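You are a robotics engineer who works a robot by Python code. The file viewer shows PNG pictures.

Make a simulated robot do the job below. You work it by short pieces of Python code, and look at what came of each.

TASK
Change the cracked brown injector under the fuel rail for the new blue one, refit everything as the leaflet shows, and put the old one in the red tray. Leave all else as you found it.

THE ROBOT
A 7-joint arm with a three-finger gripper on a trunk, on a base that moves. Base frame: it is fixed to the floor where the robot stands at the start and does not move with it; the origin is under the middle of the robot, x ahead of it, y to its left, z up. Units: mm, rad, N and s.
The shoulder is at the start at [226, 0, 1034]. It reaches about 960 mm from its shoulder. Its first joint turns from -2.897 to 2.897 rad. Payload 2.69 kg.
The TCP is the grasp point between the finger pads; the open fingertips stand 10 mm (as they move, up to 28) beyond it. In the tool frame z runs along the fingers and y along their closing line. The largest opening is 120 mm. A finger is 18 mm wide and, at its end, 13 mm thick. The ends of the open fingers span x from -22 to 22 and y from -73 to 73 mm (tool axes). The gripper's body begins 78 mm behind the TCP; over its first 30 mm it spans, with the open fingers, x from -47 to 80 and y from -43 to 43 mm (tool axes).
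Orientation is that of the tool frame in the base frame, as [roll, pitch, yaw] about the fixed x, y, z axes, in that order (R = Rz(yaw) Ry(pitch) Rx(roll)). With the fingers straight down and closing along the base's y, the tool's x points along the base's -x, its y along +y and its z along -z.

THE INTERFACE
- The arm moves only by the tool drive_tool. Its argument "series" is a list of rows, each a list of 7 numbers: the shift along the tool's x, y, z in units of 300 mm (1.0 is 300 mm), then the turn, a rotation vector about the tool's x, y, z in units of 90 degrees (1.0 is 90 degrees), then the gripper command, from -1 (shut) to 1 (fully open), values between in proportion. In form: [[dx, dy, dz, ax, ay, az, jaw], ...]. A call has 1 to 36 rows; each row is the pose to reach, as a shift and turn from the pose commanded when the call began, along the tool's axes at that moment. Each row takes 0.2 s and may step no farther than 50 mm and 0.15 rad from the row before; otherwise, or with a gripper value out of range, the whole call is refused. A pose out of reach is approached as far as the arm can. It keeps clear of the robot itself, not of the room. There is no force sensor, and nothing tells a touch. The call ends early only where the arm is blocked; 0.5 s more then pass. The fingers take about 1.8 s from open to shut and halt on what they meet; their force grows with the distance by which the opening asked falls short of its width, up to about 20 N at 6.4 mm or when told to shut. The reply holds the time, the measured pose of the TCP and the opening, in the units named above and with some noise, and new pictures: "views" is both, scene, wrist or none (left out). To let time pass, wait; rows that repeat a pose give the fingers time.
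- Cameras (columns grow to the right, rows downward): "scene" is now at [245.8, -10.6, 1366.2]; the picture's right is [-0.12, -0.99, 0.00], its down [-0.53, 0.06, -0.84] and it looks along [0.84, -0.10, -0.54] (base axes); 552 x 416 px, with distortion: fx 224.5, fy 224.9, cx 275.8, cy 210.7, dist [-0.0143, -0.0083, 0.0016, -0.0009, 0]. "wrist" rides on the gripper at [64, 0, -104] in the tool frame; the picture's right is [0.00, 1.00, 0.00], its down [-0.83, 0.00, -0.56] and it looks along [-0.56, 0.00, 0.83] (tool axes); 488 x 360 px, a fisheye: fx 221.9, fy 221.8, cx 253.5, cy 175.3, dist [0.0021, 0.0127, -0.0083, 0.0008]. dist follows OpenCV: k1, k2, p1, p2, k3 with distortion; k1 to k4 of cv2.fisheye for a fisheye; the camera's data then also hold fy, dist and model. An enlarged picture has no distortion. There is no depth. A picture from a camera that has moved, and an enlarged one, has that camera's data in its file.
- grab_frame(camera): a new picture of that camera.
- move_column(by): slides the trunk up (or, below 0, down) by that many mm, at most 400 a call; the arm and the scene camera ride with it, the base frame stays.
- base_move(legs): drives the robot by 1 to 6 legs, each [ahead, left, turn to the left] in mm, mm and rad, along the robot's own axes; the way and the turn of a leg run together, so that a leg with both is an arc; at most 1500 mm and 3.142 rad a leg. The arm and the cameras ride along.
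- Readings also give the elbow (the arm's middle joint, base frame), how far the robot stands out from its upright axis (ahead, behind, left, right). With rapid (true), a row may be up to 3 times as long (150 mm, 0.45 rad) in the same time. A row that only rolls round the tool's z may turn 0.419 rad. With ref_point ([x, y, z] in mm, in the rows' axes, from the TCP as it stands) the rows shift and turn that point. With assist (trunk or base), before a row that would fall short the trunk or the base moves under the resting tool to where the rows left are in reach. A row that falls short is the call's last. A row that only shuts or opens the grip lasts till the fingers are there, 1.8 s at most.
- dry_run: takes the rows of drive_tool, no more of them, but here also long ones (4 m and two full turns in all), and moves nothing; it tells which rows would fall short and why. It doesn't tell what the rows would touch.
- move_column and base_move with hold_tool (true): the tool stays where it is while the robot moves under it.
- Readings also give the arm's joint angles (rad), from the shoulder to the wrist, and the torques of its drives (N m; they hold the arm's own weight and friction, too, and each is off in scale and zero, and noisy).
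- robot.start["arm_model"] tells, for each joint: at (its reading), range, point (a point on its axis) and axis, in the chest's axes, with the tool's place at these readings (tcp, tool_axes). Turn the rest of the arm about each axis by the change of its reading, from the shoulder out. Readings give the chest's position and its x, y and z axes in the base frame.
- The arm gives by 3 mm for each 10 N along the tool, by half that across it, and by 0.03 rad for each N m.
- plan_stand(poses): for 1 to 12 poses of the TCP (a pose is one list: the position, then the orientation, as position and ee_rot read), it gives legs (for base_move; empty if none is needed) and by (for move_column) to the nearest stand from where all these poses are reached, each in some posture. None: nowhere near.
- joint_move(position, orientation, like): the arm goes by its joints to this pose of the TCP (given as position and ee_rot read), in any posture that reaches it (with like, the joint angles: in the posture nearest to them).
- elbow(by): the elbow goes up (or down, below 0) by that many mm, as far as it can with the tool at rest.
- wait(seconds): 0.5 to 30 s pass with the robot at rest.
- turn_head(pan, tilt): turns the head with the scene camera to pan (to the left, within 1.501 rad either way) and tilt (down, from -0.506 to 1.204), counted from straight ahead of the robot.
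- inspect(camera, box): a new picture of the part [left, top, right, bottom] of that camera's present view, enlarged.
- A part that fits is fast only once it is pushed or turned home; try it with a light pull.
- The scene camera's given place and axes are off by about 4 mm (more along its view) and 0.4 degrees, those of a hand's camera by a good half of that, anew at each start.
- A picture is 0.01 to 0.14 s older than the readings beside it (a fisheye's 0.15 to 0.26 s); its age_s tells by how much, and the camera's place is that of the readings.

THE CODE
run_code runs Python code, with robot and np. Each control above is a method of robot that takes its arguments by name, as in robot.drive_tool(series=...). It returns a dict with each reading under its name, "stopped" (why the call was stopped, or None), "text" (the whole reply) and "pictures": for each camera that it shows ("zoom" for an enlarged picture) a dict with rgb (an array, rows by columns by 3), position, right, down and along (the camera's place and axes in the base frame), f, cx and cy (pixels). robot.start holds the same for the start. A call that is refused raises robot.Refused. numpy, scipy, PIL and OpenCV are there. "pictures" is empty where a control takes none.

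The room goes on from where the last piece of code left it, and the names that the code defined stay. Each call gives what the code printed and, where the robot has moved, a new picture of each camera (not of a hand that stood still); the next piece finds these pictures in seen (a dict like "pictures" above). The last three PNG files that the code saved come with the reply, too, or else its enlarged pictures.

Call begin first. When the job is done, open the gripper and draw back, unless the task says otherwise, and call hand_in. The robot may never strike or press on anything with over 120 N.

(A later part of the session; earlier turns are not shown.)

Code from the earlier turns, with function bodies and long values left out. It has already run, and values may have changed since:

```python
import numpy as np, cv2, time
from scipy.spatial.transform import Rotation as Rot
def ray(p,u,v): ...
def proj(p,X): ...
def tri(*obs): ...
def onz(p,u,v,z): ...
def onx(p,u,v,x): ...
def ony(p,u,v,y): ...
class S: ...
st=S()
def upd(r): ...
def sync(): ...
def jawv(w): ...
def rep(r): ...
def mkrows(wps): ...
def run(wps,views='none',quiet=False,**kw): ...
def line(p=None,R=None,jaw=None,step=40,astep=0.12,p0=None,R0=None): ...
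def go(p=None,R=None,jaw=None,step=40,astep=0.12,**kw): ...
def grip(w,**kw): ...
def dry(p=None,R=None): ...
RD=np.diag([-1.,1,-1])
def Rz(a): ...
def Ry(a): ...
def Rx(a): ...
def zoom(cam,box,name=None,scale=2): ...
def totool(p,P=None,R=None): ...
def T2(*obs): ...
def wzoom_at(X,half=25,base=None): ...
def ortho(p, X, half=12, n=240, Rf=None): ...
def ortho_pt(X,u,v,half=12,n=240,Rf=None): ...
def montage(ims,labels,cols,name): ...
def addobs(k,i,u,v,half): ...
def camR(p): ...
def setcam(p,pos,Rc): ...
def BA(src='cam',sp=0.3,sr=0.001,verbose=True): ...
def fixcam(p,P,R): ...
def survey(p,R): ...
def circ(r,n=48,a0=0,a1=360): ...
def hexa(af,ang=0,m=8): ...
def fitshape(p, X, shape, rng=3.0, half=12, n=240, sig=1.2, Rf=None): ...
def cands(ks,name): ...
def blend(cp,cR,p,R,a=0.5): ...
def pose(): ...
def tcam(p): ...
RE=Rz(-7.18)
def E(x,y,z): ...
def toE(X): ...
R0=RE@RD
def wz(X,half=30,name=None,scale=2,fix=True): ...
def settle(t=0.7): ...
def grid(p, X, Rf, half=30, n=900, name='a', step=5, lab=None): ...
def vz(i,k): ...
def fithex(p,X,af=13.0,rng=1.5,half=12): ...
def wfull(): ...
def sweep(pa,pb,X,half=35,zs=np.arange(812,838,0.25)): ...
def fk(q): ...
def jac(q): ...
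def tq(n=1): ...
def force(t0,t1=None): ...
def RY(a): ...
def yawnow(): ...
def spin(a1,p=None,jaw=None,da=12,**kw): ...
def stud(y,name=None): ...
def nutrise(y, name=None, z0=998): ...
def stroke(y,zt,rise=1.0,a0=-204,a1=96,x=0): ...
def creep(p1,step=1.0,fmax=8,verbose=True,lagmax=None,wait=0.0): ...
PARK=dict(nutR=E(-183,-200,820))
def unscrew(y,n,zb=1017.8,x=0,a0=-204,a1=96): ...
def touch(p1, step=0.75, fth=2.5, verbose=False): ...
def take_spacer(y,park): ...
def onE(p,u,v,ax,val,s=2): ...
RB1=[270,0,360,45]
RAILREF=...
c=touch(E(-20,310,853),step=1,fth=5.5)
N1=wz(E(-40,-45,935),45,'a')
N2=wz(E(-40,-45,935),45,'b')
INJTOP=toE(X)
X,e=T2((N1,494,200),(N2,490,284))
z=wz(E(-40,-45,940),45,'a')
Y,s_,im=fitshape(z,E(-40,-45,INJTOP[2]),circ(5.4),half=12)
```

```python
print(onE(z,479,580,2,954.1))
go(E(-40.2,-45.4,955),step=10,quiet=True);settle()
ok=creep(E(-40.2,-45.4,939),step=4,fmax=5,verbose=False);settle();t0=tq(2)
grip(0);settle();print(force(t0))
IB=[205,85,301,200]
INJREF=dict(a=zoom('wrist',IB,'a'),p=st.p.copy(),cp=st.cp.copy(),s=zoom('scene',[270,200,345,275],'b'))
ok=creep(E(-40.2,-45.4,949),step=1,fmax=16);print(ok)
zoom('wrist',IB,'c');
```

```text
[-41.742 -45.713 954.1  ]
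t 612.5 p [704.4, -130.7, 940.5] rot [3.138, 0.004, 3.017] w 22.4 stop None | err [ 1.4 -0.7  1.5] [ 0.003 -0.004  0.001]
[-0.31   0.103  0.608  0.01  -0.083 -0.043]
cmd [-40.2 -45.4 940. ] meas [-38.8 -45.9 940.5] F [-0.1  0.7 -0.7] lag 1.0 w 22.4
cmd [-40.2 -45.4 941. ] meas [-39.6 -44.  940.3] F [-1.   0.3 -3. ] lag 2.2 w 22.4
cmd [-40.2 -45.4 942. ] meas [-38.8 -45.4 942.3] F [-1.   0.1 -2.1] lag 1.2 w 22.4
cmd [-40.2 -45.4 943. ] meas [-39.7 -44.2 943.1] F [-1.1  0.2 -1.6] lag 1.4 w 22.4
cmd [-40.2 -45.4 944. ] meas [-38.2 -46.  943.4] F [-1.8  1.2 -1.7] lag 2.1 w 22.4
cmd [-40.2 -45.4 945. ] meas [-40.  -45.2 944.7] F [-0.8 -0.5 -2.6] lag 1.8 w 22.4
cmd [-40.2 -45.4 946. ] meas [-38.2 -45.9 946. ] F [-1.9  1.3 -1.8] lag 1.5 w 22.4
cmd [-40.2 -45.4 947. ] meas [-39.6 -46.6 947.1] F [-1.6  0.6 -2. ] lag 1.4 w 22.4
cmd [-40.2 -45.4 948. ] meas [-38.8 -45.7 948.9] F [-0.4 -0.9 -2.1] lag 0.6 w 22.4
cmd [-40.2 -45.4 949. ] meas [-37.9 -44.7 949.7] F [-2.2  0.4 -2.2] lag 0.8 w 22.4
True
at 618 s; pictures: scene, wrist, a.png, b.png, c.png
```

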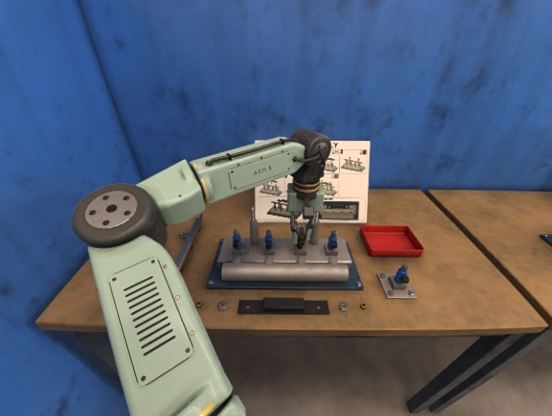

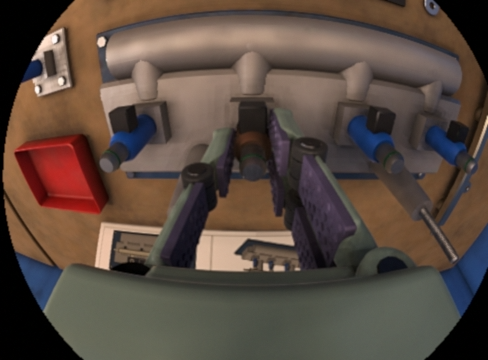

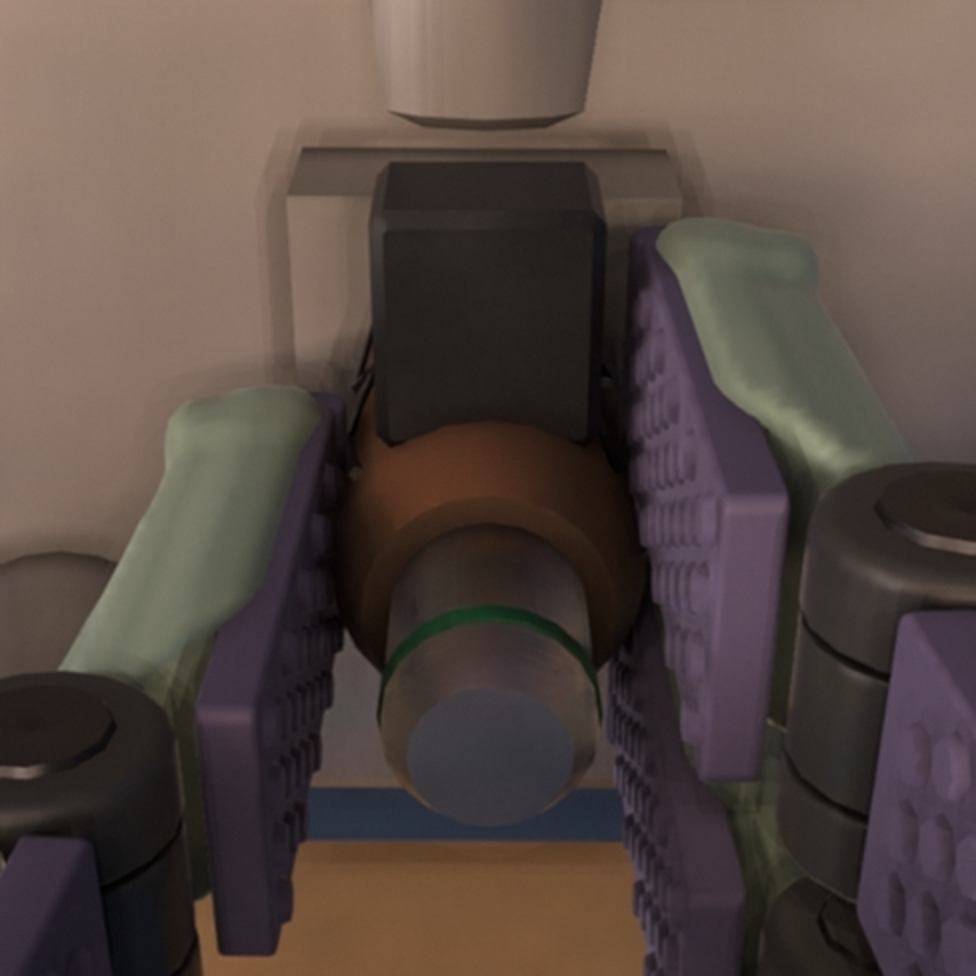

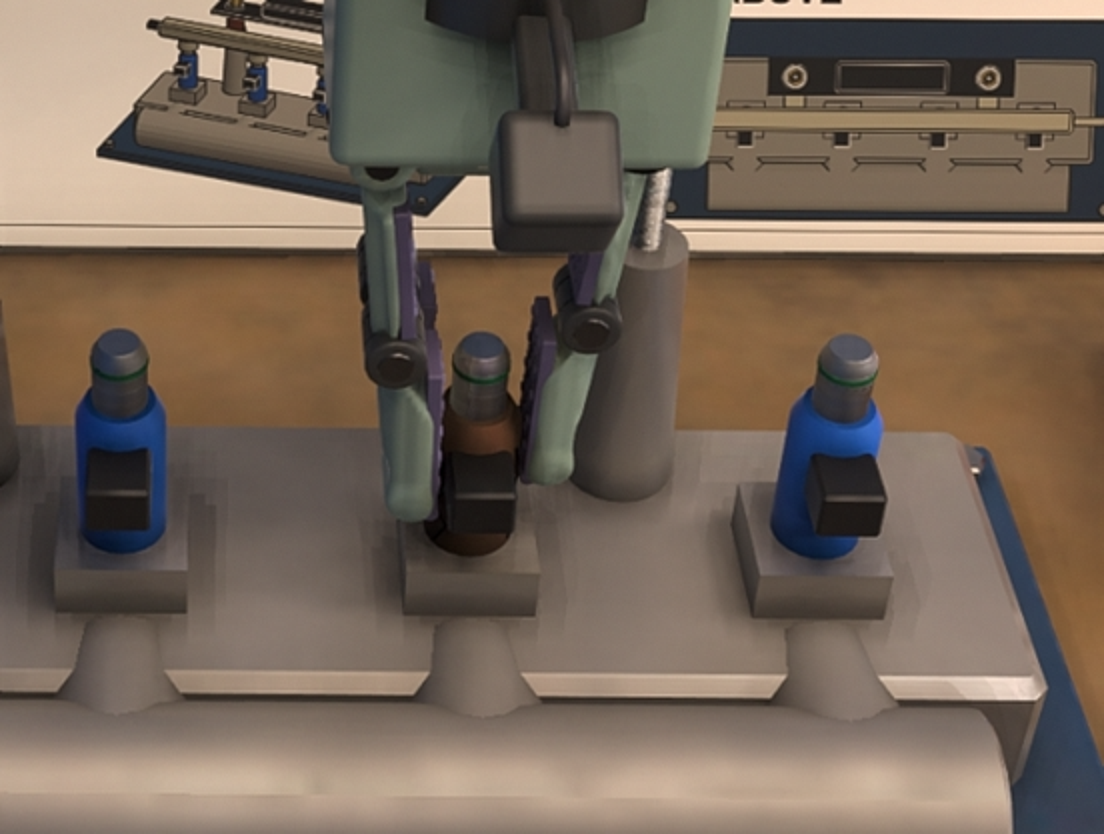

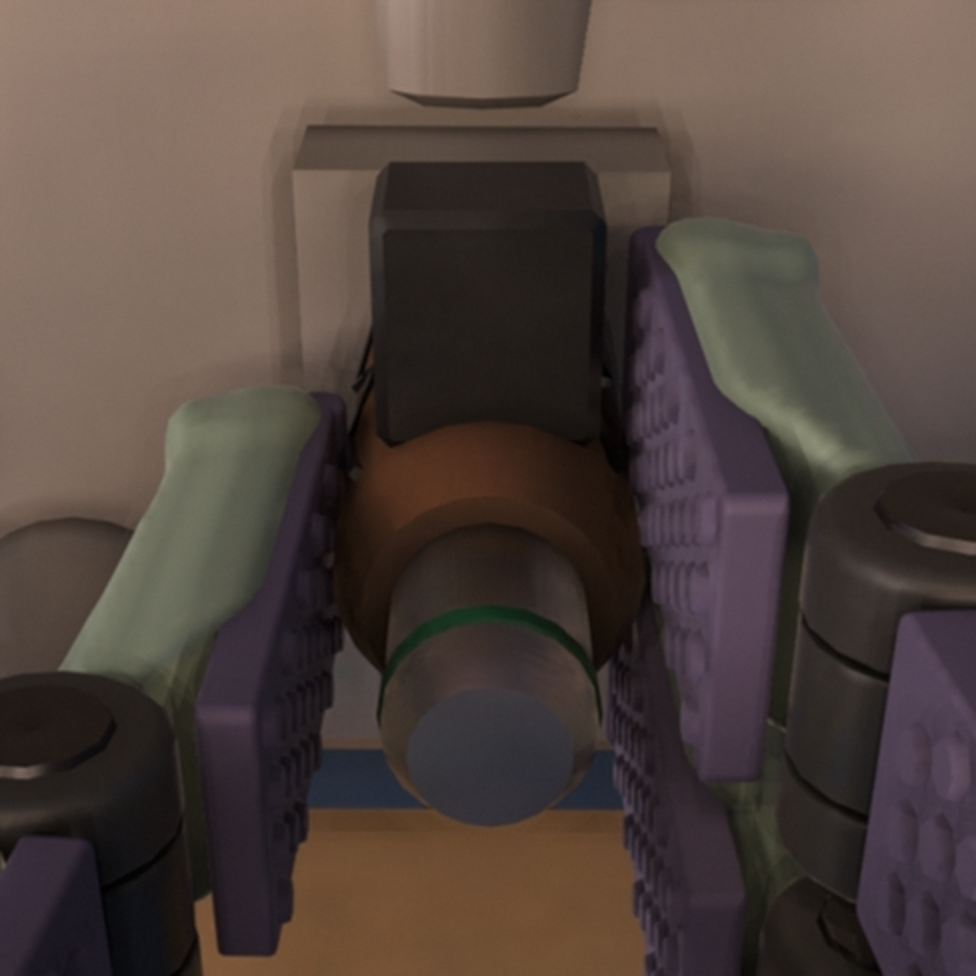

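```python
ok=creep(E(-40.2,-45.4,969),step=2,fmax=8,verbose=False);print(ok);settle()
INJREF['a30']=zoom('wrist',IB,'a');INJREF['s30']=zoom('scene',[275,215,330,270],'b');INJREF['p30']=st.p.copy()
go(E(-40.2,-45.4,1000),step=10,quiet=True);settle()
zoom('scene',[275,205,335,270],'c');
```

```text
True
at 625 s; pictures: scene, wrist, a.png, b.png, c.png
```

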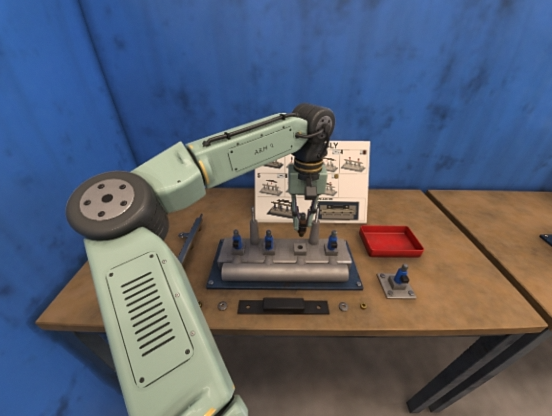

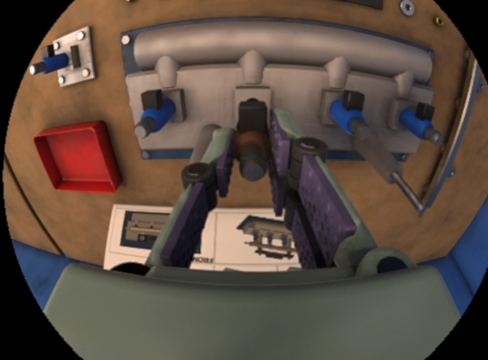

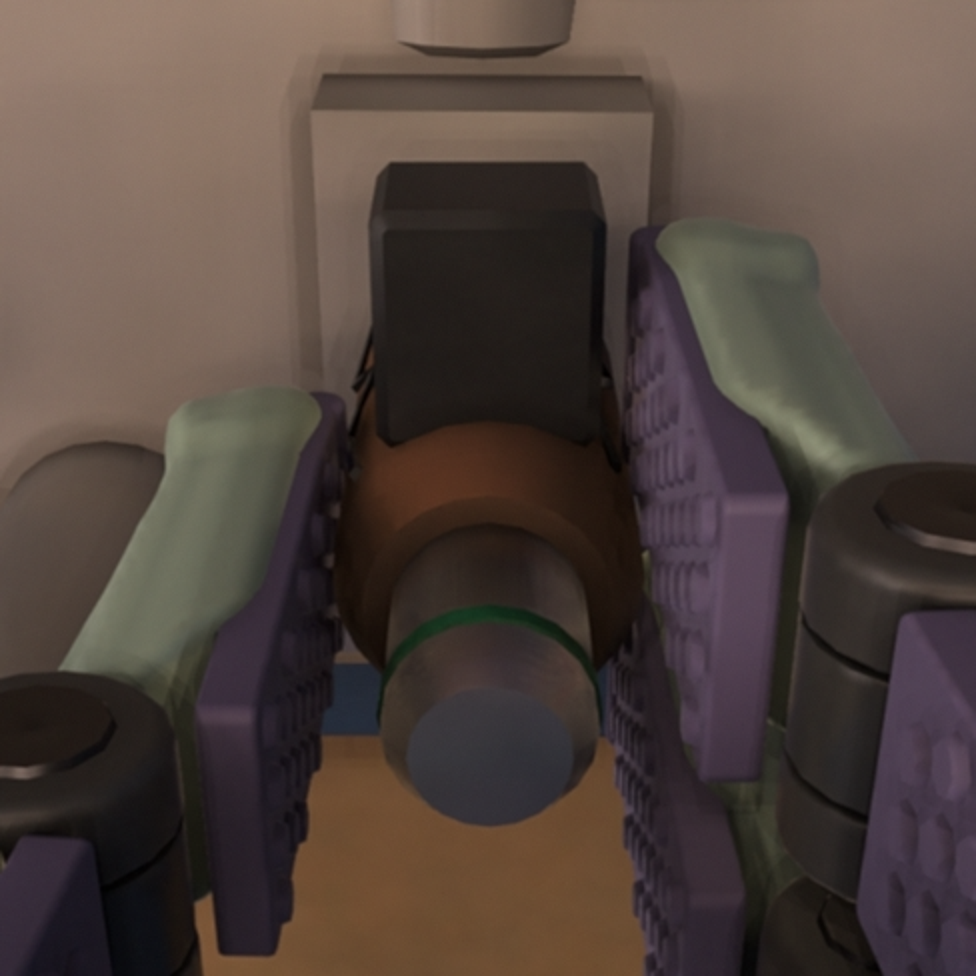

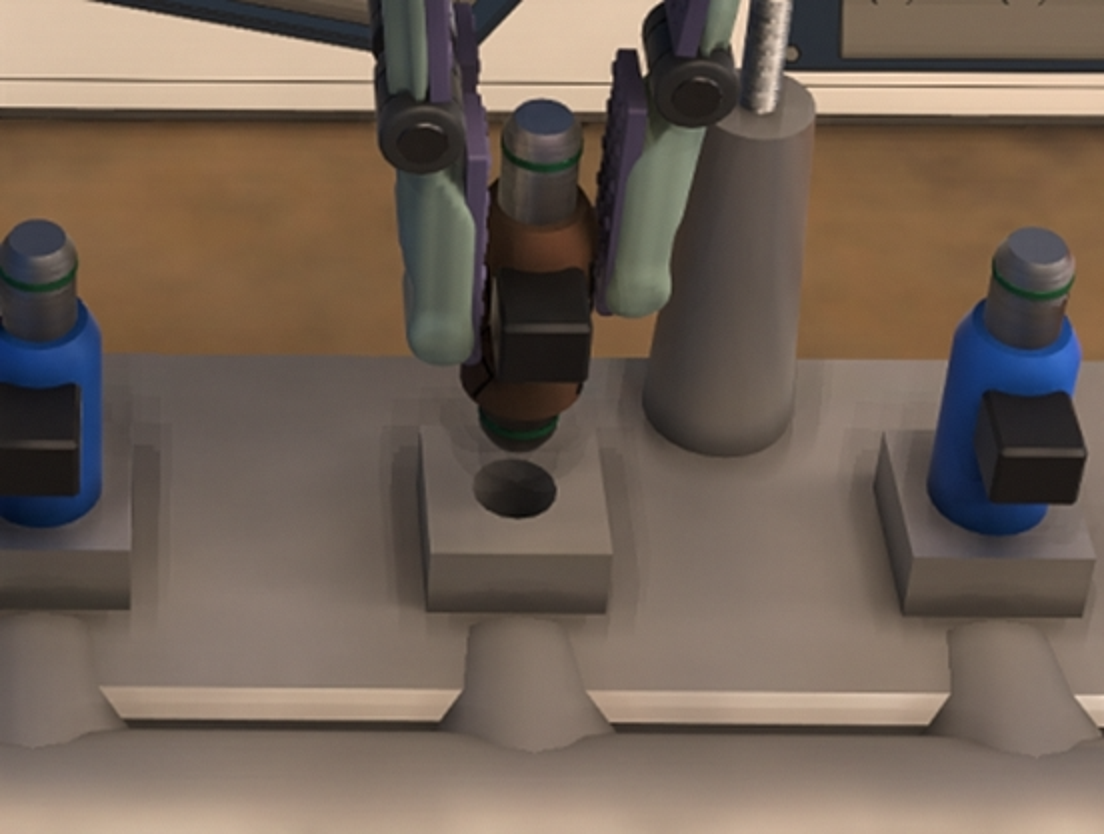

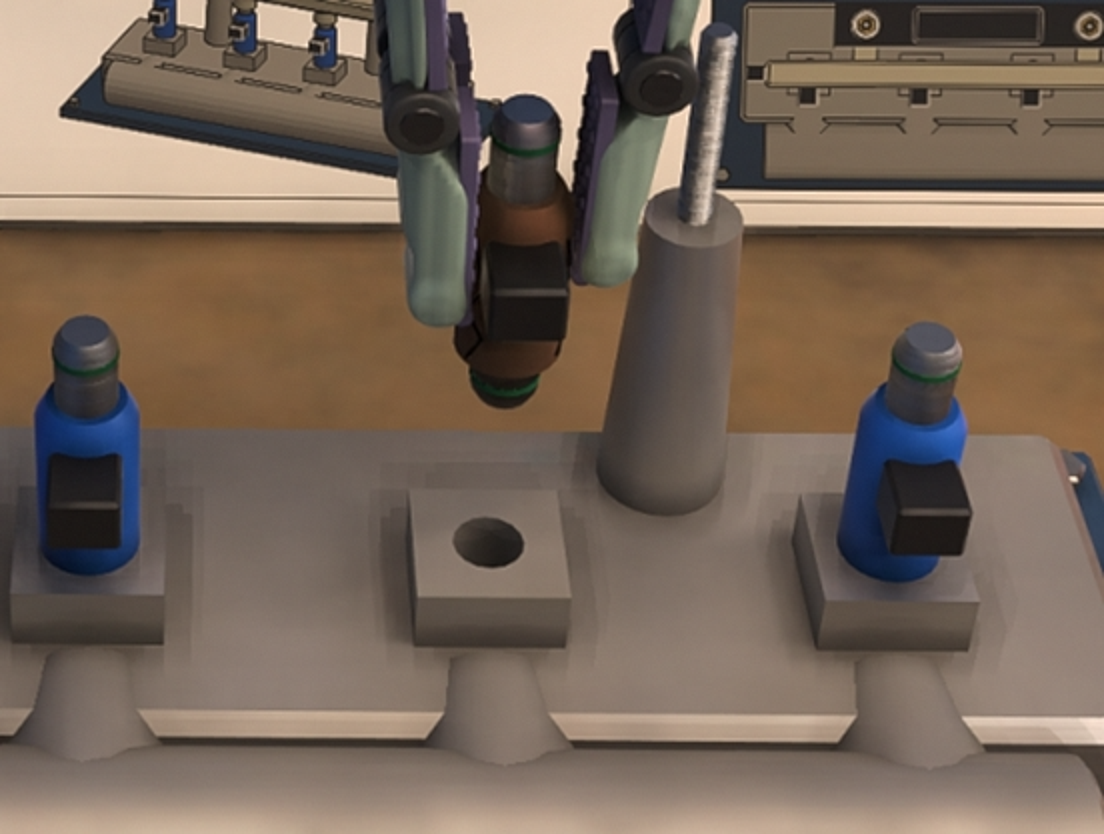

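```python
go(E(-60,-45,1080),step=20,quiet=True);go(E(-20,-250,1080),step=25,quiet=True);go(E(-20,-260,1020),step=25,quiet=True);settle()
P1=wfull();grid(P1,E(20,-330,850),RE,110,name='a',step=20)
go(E(-20,-420,1020),step=25,quiet=True);settle()
P2=wfull();grid(P2,E(20,-330,850),RE,110,name='b',step=20);print(st.r['elbow'],st.r['joint angles'])
```

```text
[491.6, -211.3, 1149.4] [0.565, 1.916, 1.607, 0.525, -1.775, -1.85, -0.99]
at 633 s; pictures: scene, wrist, a.png, b.png
```

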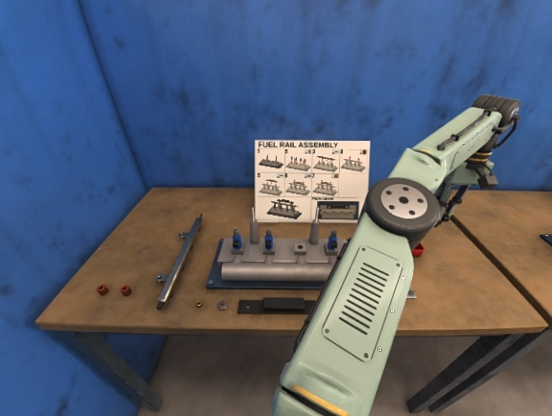

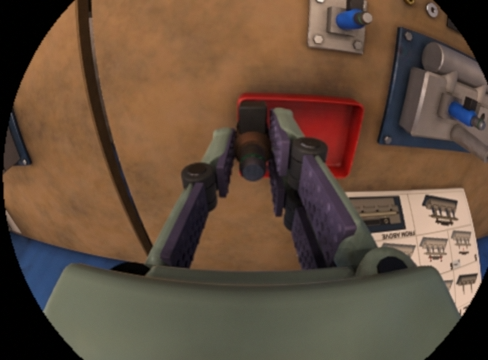

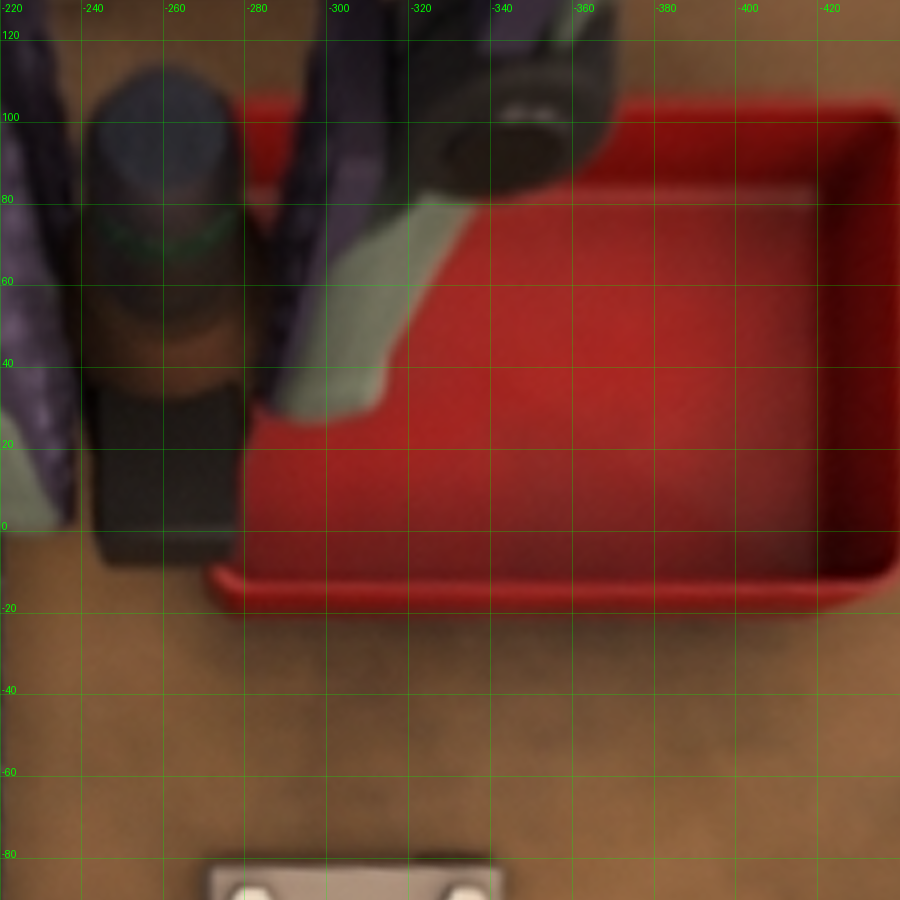

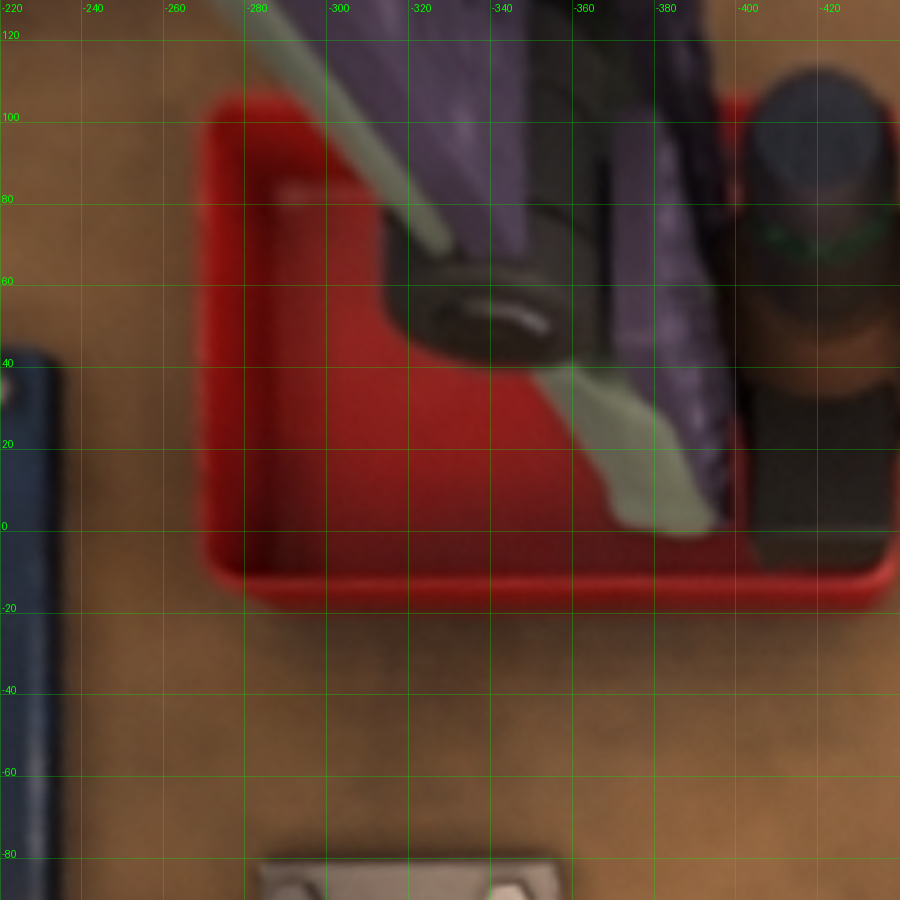

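```python
RT=RE@Ry(-52)@RD
dry(E(36,-385,960),RT)
go(E(36,-385,960),RT,step=20,astep=0.08);go(E(36,-385,885),step=15);settle()
print(st.r['elbow'],st.r['joint angles'])
```

```text
every row is in reach
t 635.9 p [738.3, -476.3, 961.6] rot [3.136, 0.904, 3.012] w 22.4 stop None | err [2.1 0.2 1.6] [0.004 0.003 0.   ]
t 637.2 p [738.0, -476.7, 884.7] rot [3.134, 0.902, 3.011] w 22.4 stop None | err [ 1.8 -0.2 -0.3] [0.005 0.005 0.001]
[564.6, -99.0, 1104.1] [0.188, 1.801, 1.805, 1.564, -0.894, -1.435, -1.749]
at 638 s; pictures: scene, wrist
```

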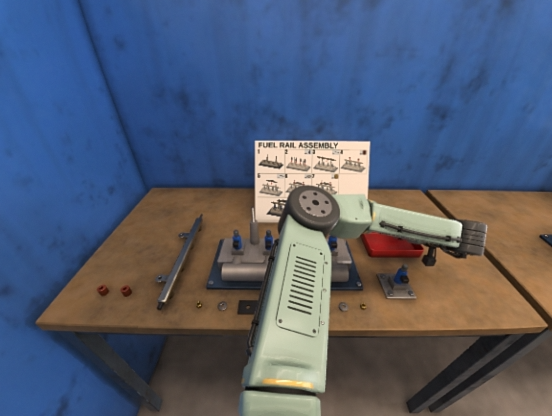

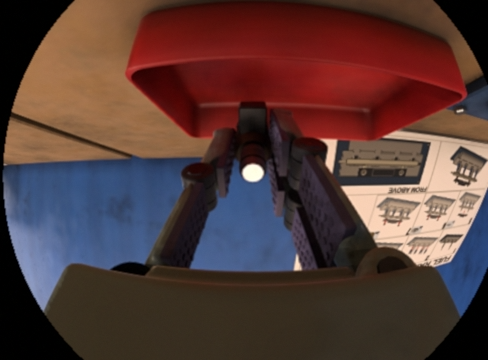

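```python
go(E(36,-385,871),step=5,quiet=True);settle()
c=touch(E(36,-385,860),step=1,fth=2.5)
print(None if c is None else toE(c))
```

```text
touch [(870.0, 870.2, -0.4), (869.0, 869.5, 0.7), (868.0, 869.5, 1.4), (867.0, 869.1, 2.9)]
[  36.    -385.     867.882]
at 644 s; pictures: scene, wrist
```

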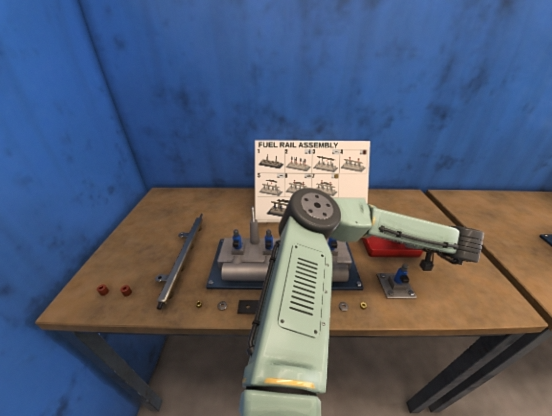

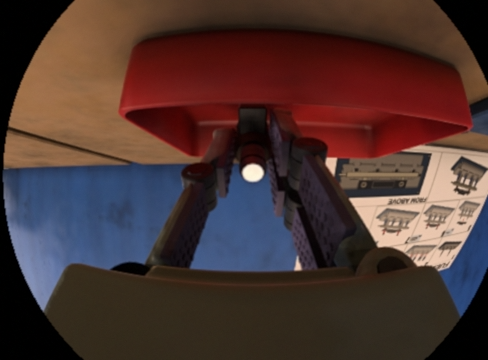

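```python
go(c+[0,0,0.3],quiet=True);grip(26,quiet=True);settle(1.0);zoom('wrist',[190,90,320,200],'a');grip(32,quiet=True);settle(1.0);grip(46,quiet=True);settle(1.0)
go(E(30,-385,900),step=6,quiet=True);go(E(10,-380,980),step=20,quiet=True);go(E(-40,-350,1000),R0,step=20,astep=0.08,jaw=jawv(80));st.yaw=0;settle()
wz(E(45,-360,825),70,'b');
```

```text
t 655.5 p [666.8, -431.7, 999.9] rot [-3.14, 0.0, 3.012] w 80.3 stop None | err [ 1.6  0.5 -0.1] [-0.002  0.    -0.004]
at 656 s; pictures: scene, wrist, a.png, b.png
```

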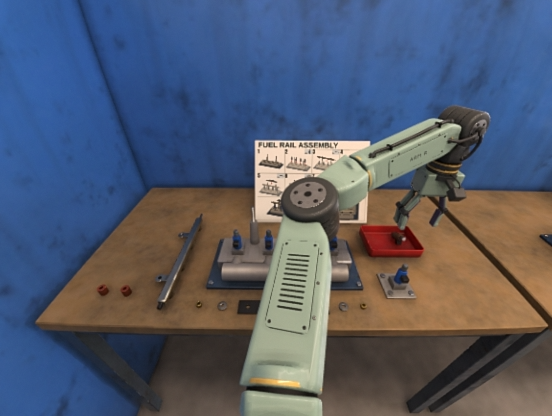

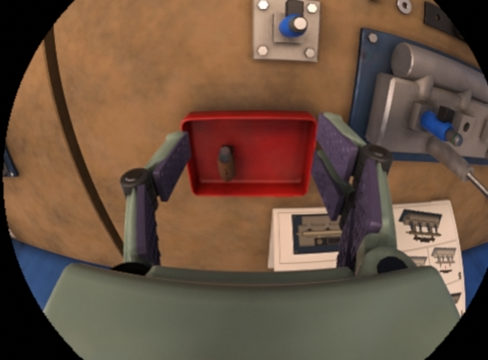

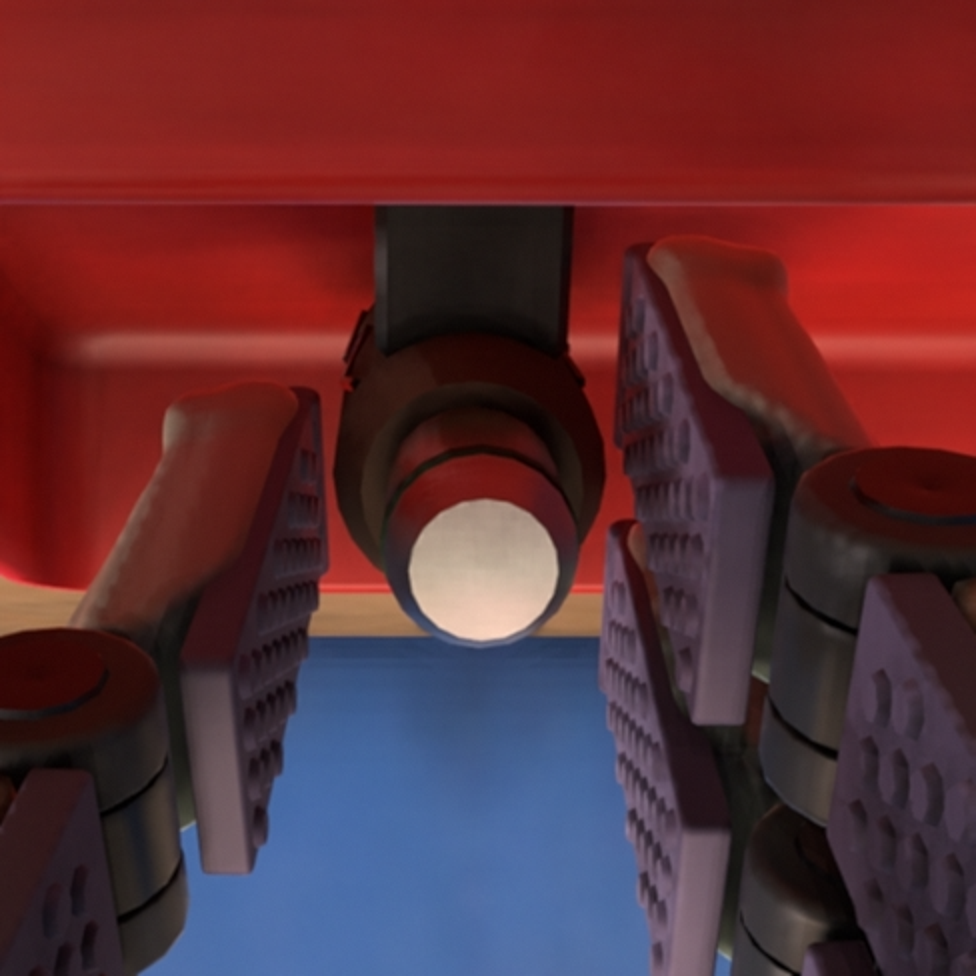

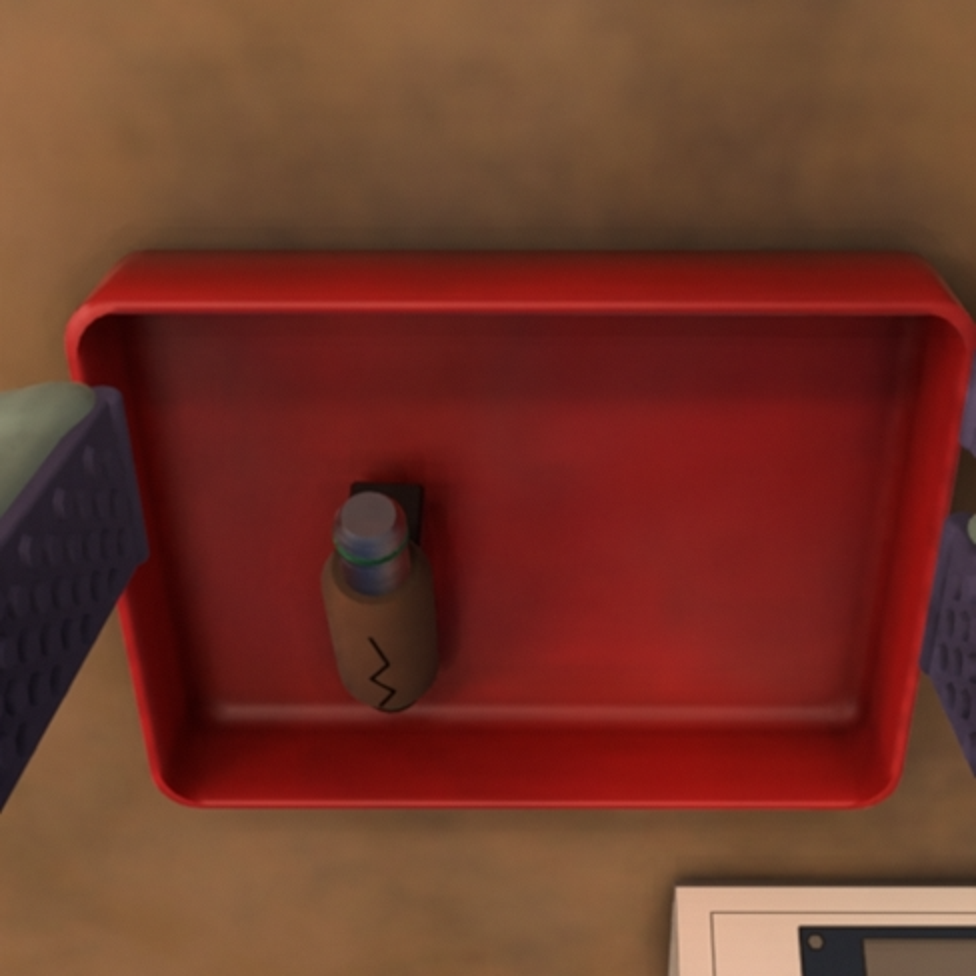

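```python
Q1=wz(E(35,-385,860),30,'a')
go(E(60,-385,960),step=20,quiet=True);settle()
Q2=wz(E(35,-385,860),45,'b')
```

```text
at 659 s; pictures: scene, wrist, a.png, b.png
```

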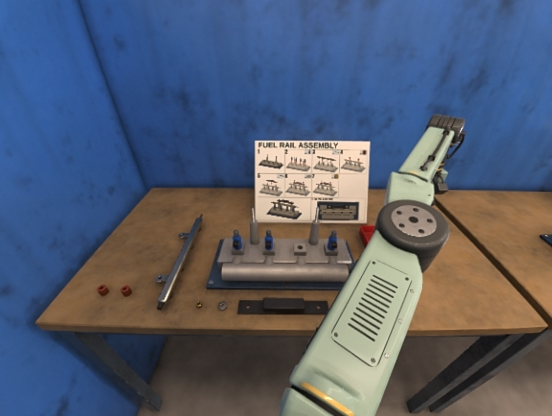

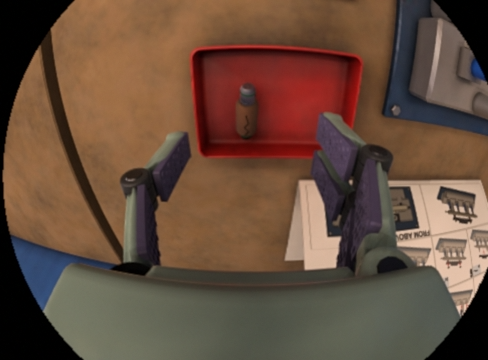

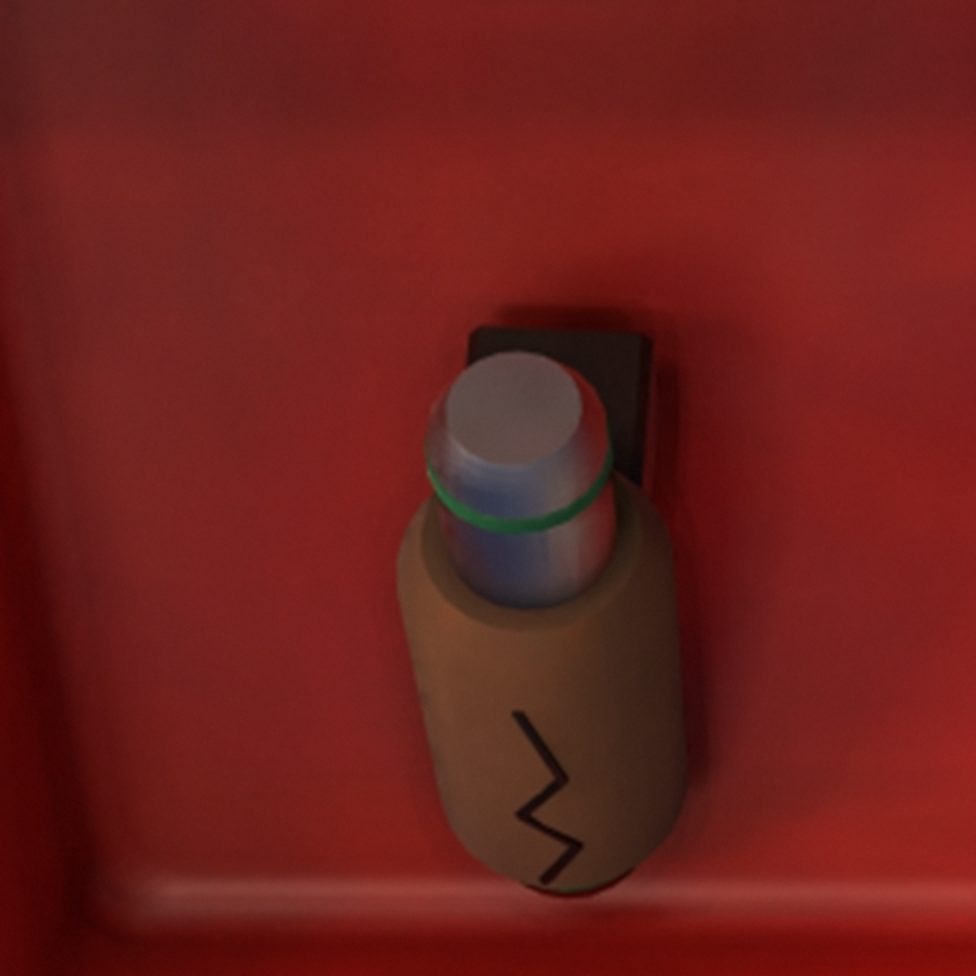

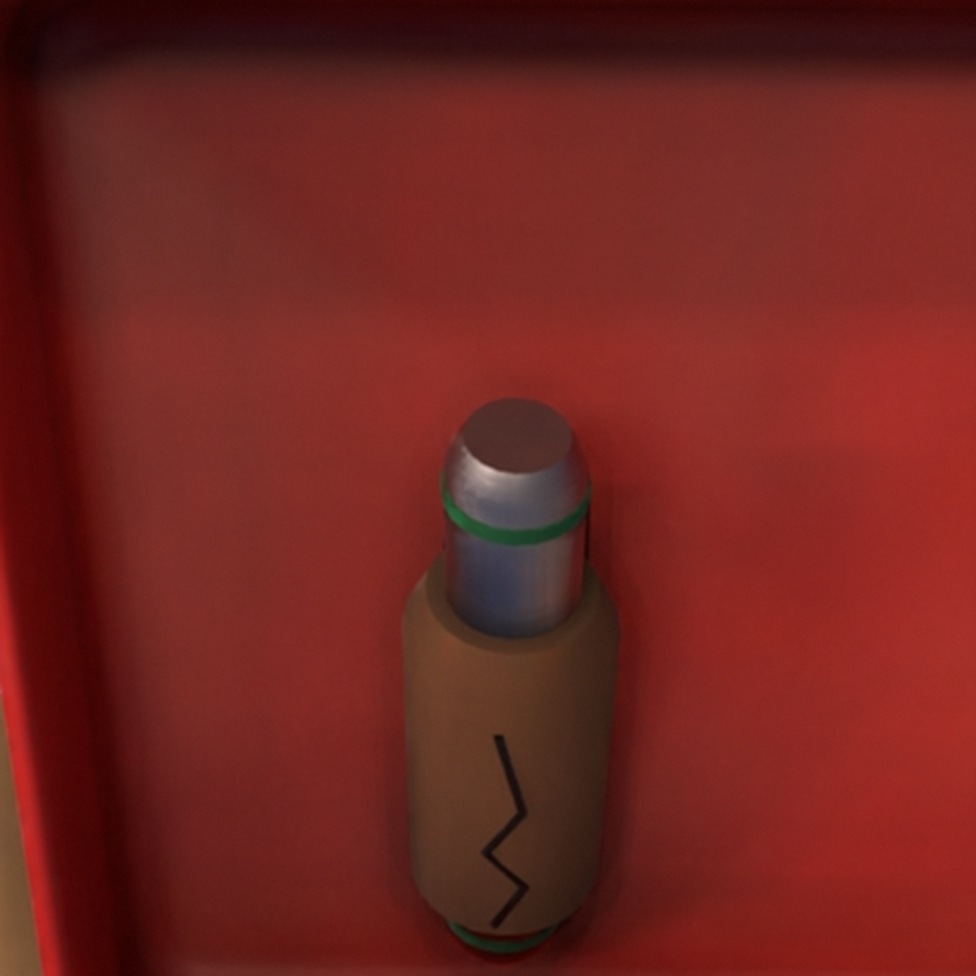

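```python
print(toE(st.p),toE(st.cp),st.r['joint angles'],st.r['text'][-400:])
for a,b in(((514,408),(517,436)),((517,714),(499,737)),((543,880),(494,924))):
    X,e=T2((Q1,*a),(Q2,*b));print(toE(X),e)
dry(E(35,-412,880),R0);
```

```text
[  45.744 -379.184  965.9  ] [  60. -385.  960.] [0.644, 1.808, 1.539, 0.182, -1.583, -1.81, -0.707]  [0.644, 1.808, 1.539, 0.182, -1.583, -1.81, -0.707]
joint torques: [-0.28, 25.44, -2.95, 0.93, 0.0, 0.02, -0.05]
elbow: [484.8, -235.8, 1117.0]
trunk travel left (down, up): [-607.0, 7.0]
robot x, y, heading: [4.5, -2.1, -0.0]
stands out: [798.0, 306.0, 306.0, 534.0]
chest position: [125.7, 0.6, 1030.3]
chest axes: [[1.0, 0.0, 0.0], [0.0, 1.0, 0.0], [0.0, 0.0, 1.0]]
head pan, tilt: [-0.119, 0.62]
[  24.28  -383.884  863.729] [0.252 0.252]
[  54.727 -386.102  859.909] [0.327 0.327]
[  82.753 -387.418  844.   ] [0.302 0.302]
every row is in reach
at 659 s; pictures: scene, wrist
```

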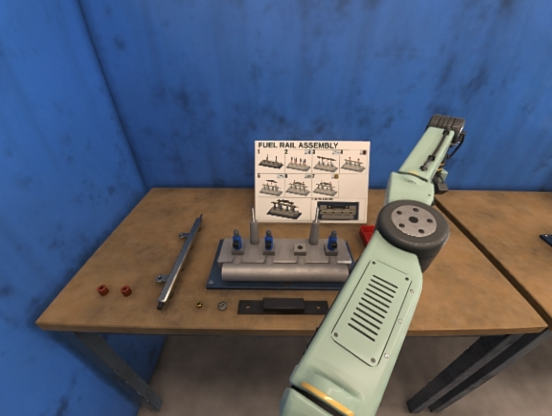

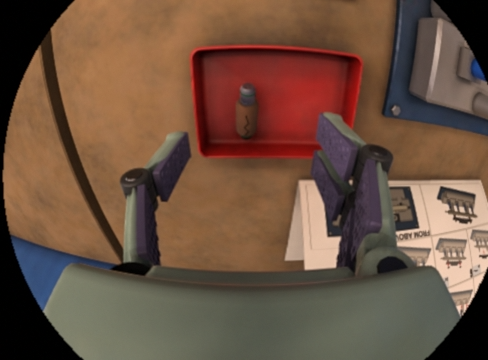

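```python
sync();go(st.cp+RE@[-45,0,5],step=15);settle();print(toE(st.p),toE(st.cp),st.r['ee_rot'],st.r['joint angles'],st.r['chest position'])
```

```text
t 659.9 p [700.4, -467.1, 971.0] rot [-3.141, 0.001, 3.02] w 80.3 stop None | err [-1.6 -0.8  0.1] [-0.001 -0.002  0.001]
[  -0.805 -380.109  971.   ] [   0.744 -379.184  970.9  ] [-3.141, 0.0, 3.02] [0.36, 1.794, 1.436, 0.812, -1.644, -1.82, -1.073] [125.7, 0.6, 1030.5]
at 661 s; pictures: scene, wrist
```

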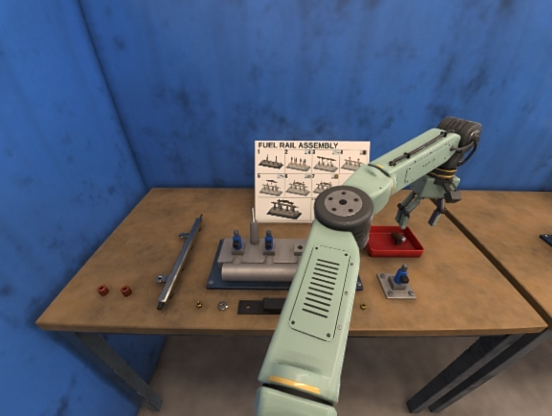

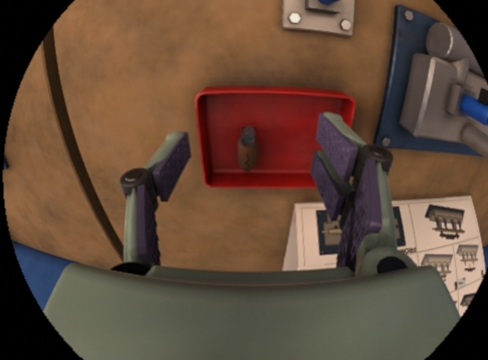

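```python
def run(wps,quiet=False,**kw):
    r=None
    for i in range(0,len(wps),36):
        ch=wps[i:i+36]
        r=robot.drive_tool(series=mkrows(ch),**kw);upd(r)
        st.cp=np.array(ch[-1][0],float);st.cR=ch[-1][1].copy();st.jaw=ch[-1][2]
        if r['stopped'] or 'out of reach' in r['text']:
            rep(r);print(r['text']);sync();raise RuntimeError('move fell short')
    if not quiet: rep(r)
    return r
R20=RE@Ry(-20)@RD
go(E(22,-417,930),R20,jaw=-1,step=20,quiet=True);grip(0,quiet=True);go(E(24,-417,895),step=10,quiet=True);settle()
wz(E(35,-400,860),60,'a')
ok=creep(E(24,-417,879),step=4,fmax=3,verbose=False);print(ok)
if ok: ok=creep(E(24,-385,879),step=3,fmax=3,verbose=False);print(ok)
settle(1.0);go(st.cp+RE@[0,-5,0],quiet=True);go(st.cp+[0,0,40],step=10,quiet=True);go(E(-40,-350,990),R0,step=20,astep=0.08,jaw=jawv(80));settle()
wz(E(45,-360,825),70,'b');
```

```text
True
True
t 676.6 p [665.9, -432.2, 990.0] rot [3.142, 0.002, 3.014] w 79.9 stop None | err [0.7 0.  0. ] [-0.001 -0.002 -0.002]
at 677 s; pictures: scene, wrist, a.png, b.png
```

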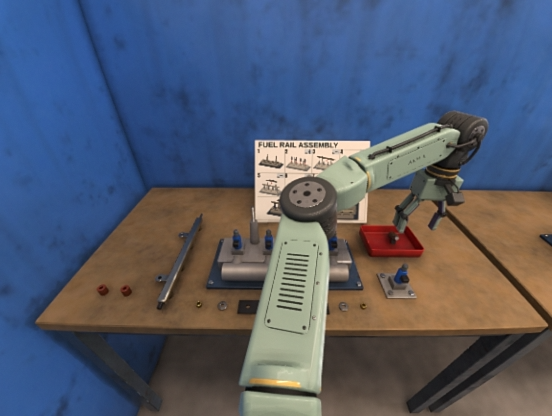

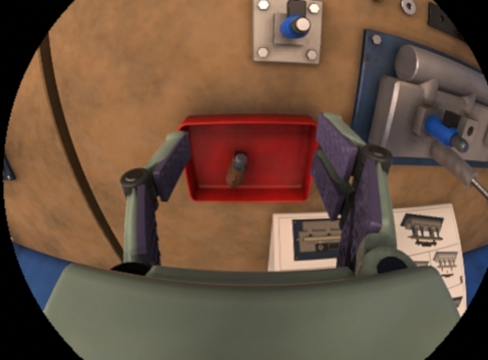

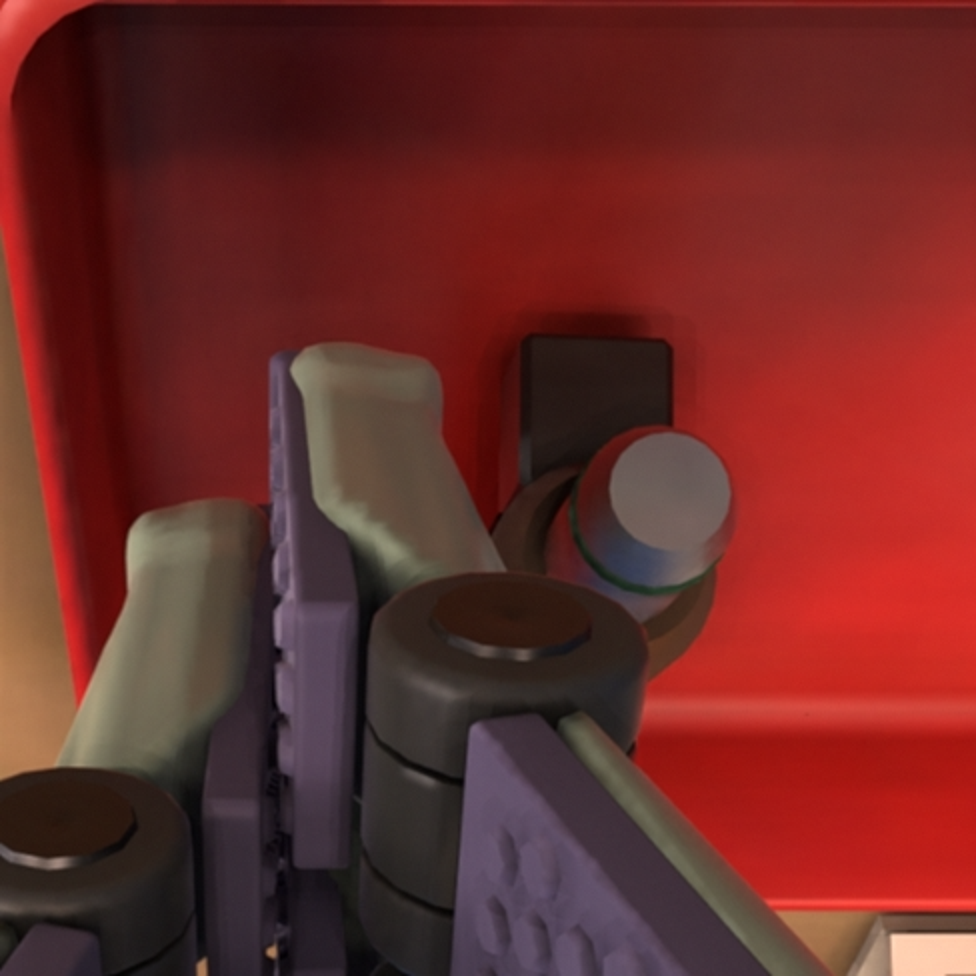

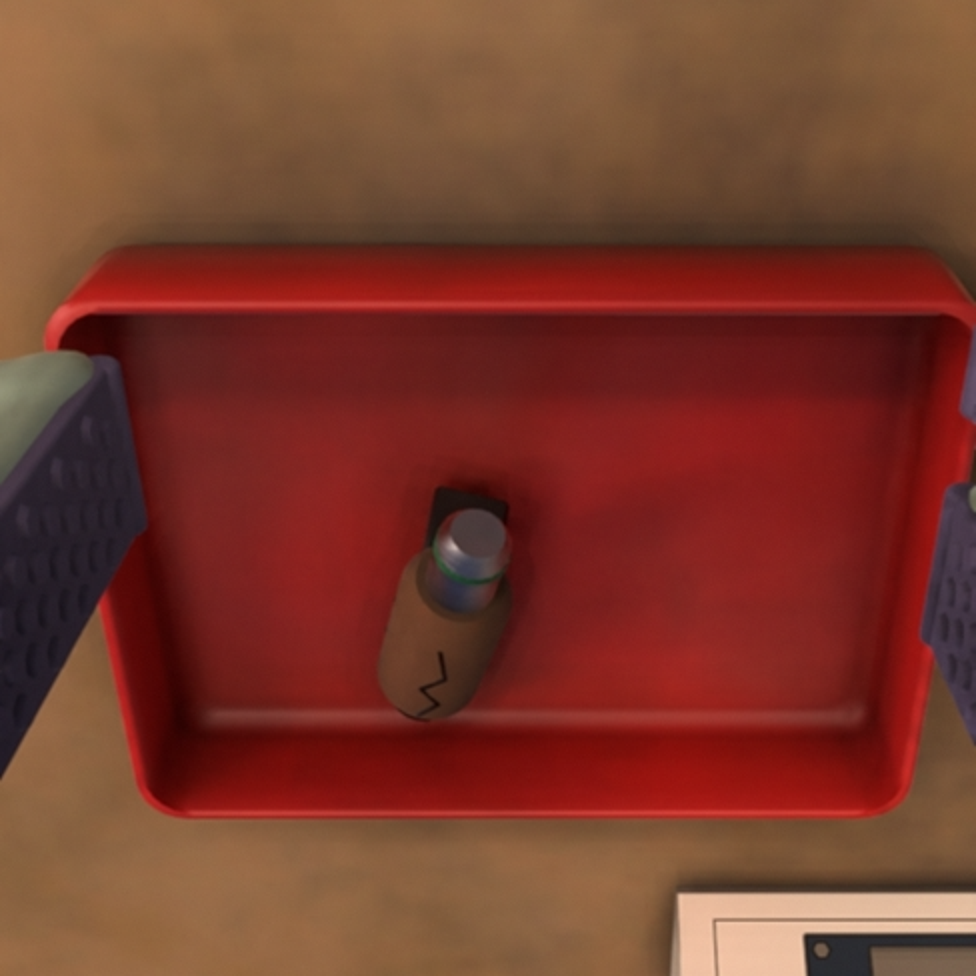

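```python
Q3=wz(E(45,-360,825),70)
a=onE(Q3,478,533,2,863.7);b=onE(Q3,441,653,2,859.9);c_=onE(Q3,420,713,2,844);print(a,b,c_)
az=np.degrees(np.arctan2(b[1]-a[1],b[0]-a[0]));print(az)
```

```text
[  28.123 -362.844  863.7  ] [  57.717 -371.147  859.9  ] [  84.441 -377.849  844.   ]
-15.672070118243239
at 677 s; pictures: 1053_zoom.png
```

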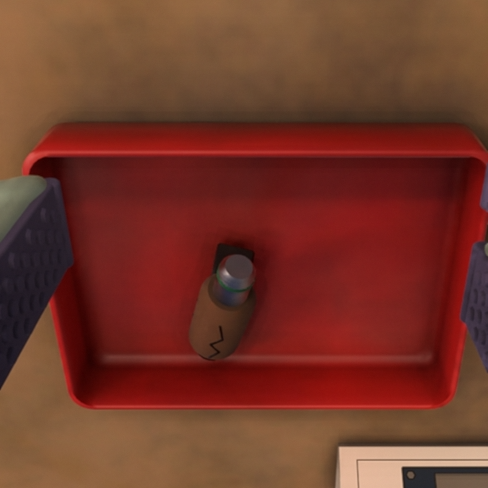

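```python
go(E(-60,-300,1060),quiet=True)
D=[]
for y,yy in((-90,-90),(90,90),(-90,-88),(90,92)):
    go(E(-10,yy,1060),jaw=jawv(40),quiet=True);go(E(0,yy,1039),quiet=True);settle()
    z,Y=stud(y);d=np.r_[toE(st.p)-toE(st.cp),Rot.from_matrix(st.R@st.cR.T).as_rotvec()*1000];D.append(d);print(toE(Y),d)
    go(E(0,yy,1060),quiet=True)
print(np.mean(D,0))
go(E(-120,-310,1040),quiet=True);go(E(-120,-310,942),step=20,quiet=True);settle()
z=wz(E(-120,-310,895),45,'a')
```

```text
[   0.917  -89.542 1003.7  ] [ 2.093 -1.08  -0.7    1.202 -3.177 -2.276]
[   0.211   89.96  1003.7  ] [ 1.659 -0.821 -1.4    1.202 -3.177 -2.276]
[   0.593  -89.857 1003.7  ] [ 0.315  0.627  0.1    1.202 -3.177 -2.276]
[   1.115   89.945 1003.7  ] [ 1.781 -0.588 -1.3    1.202 -3.177 -2.276]
[ 1.462 -0.466 -0.825  1.202 -3.177 -2.276]
at 697 s; pictures: scene, wrist, a.png
```

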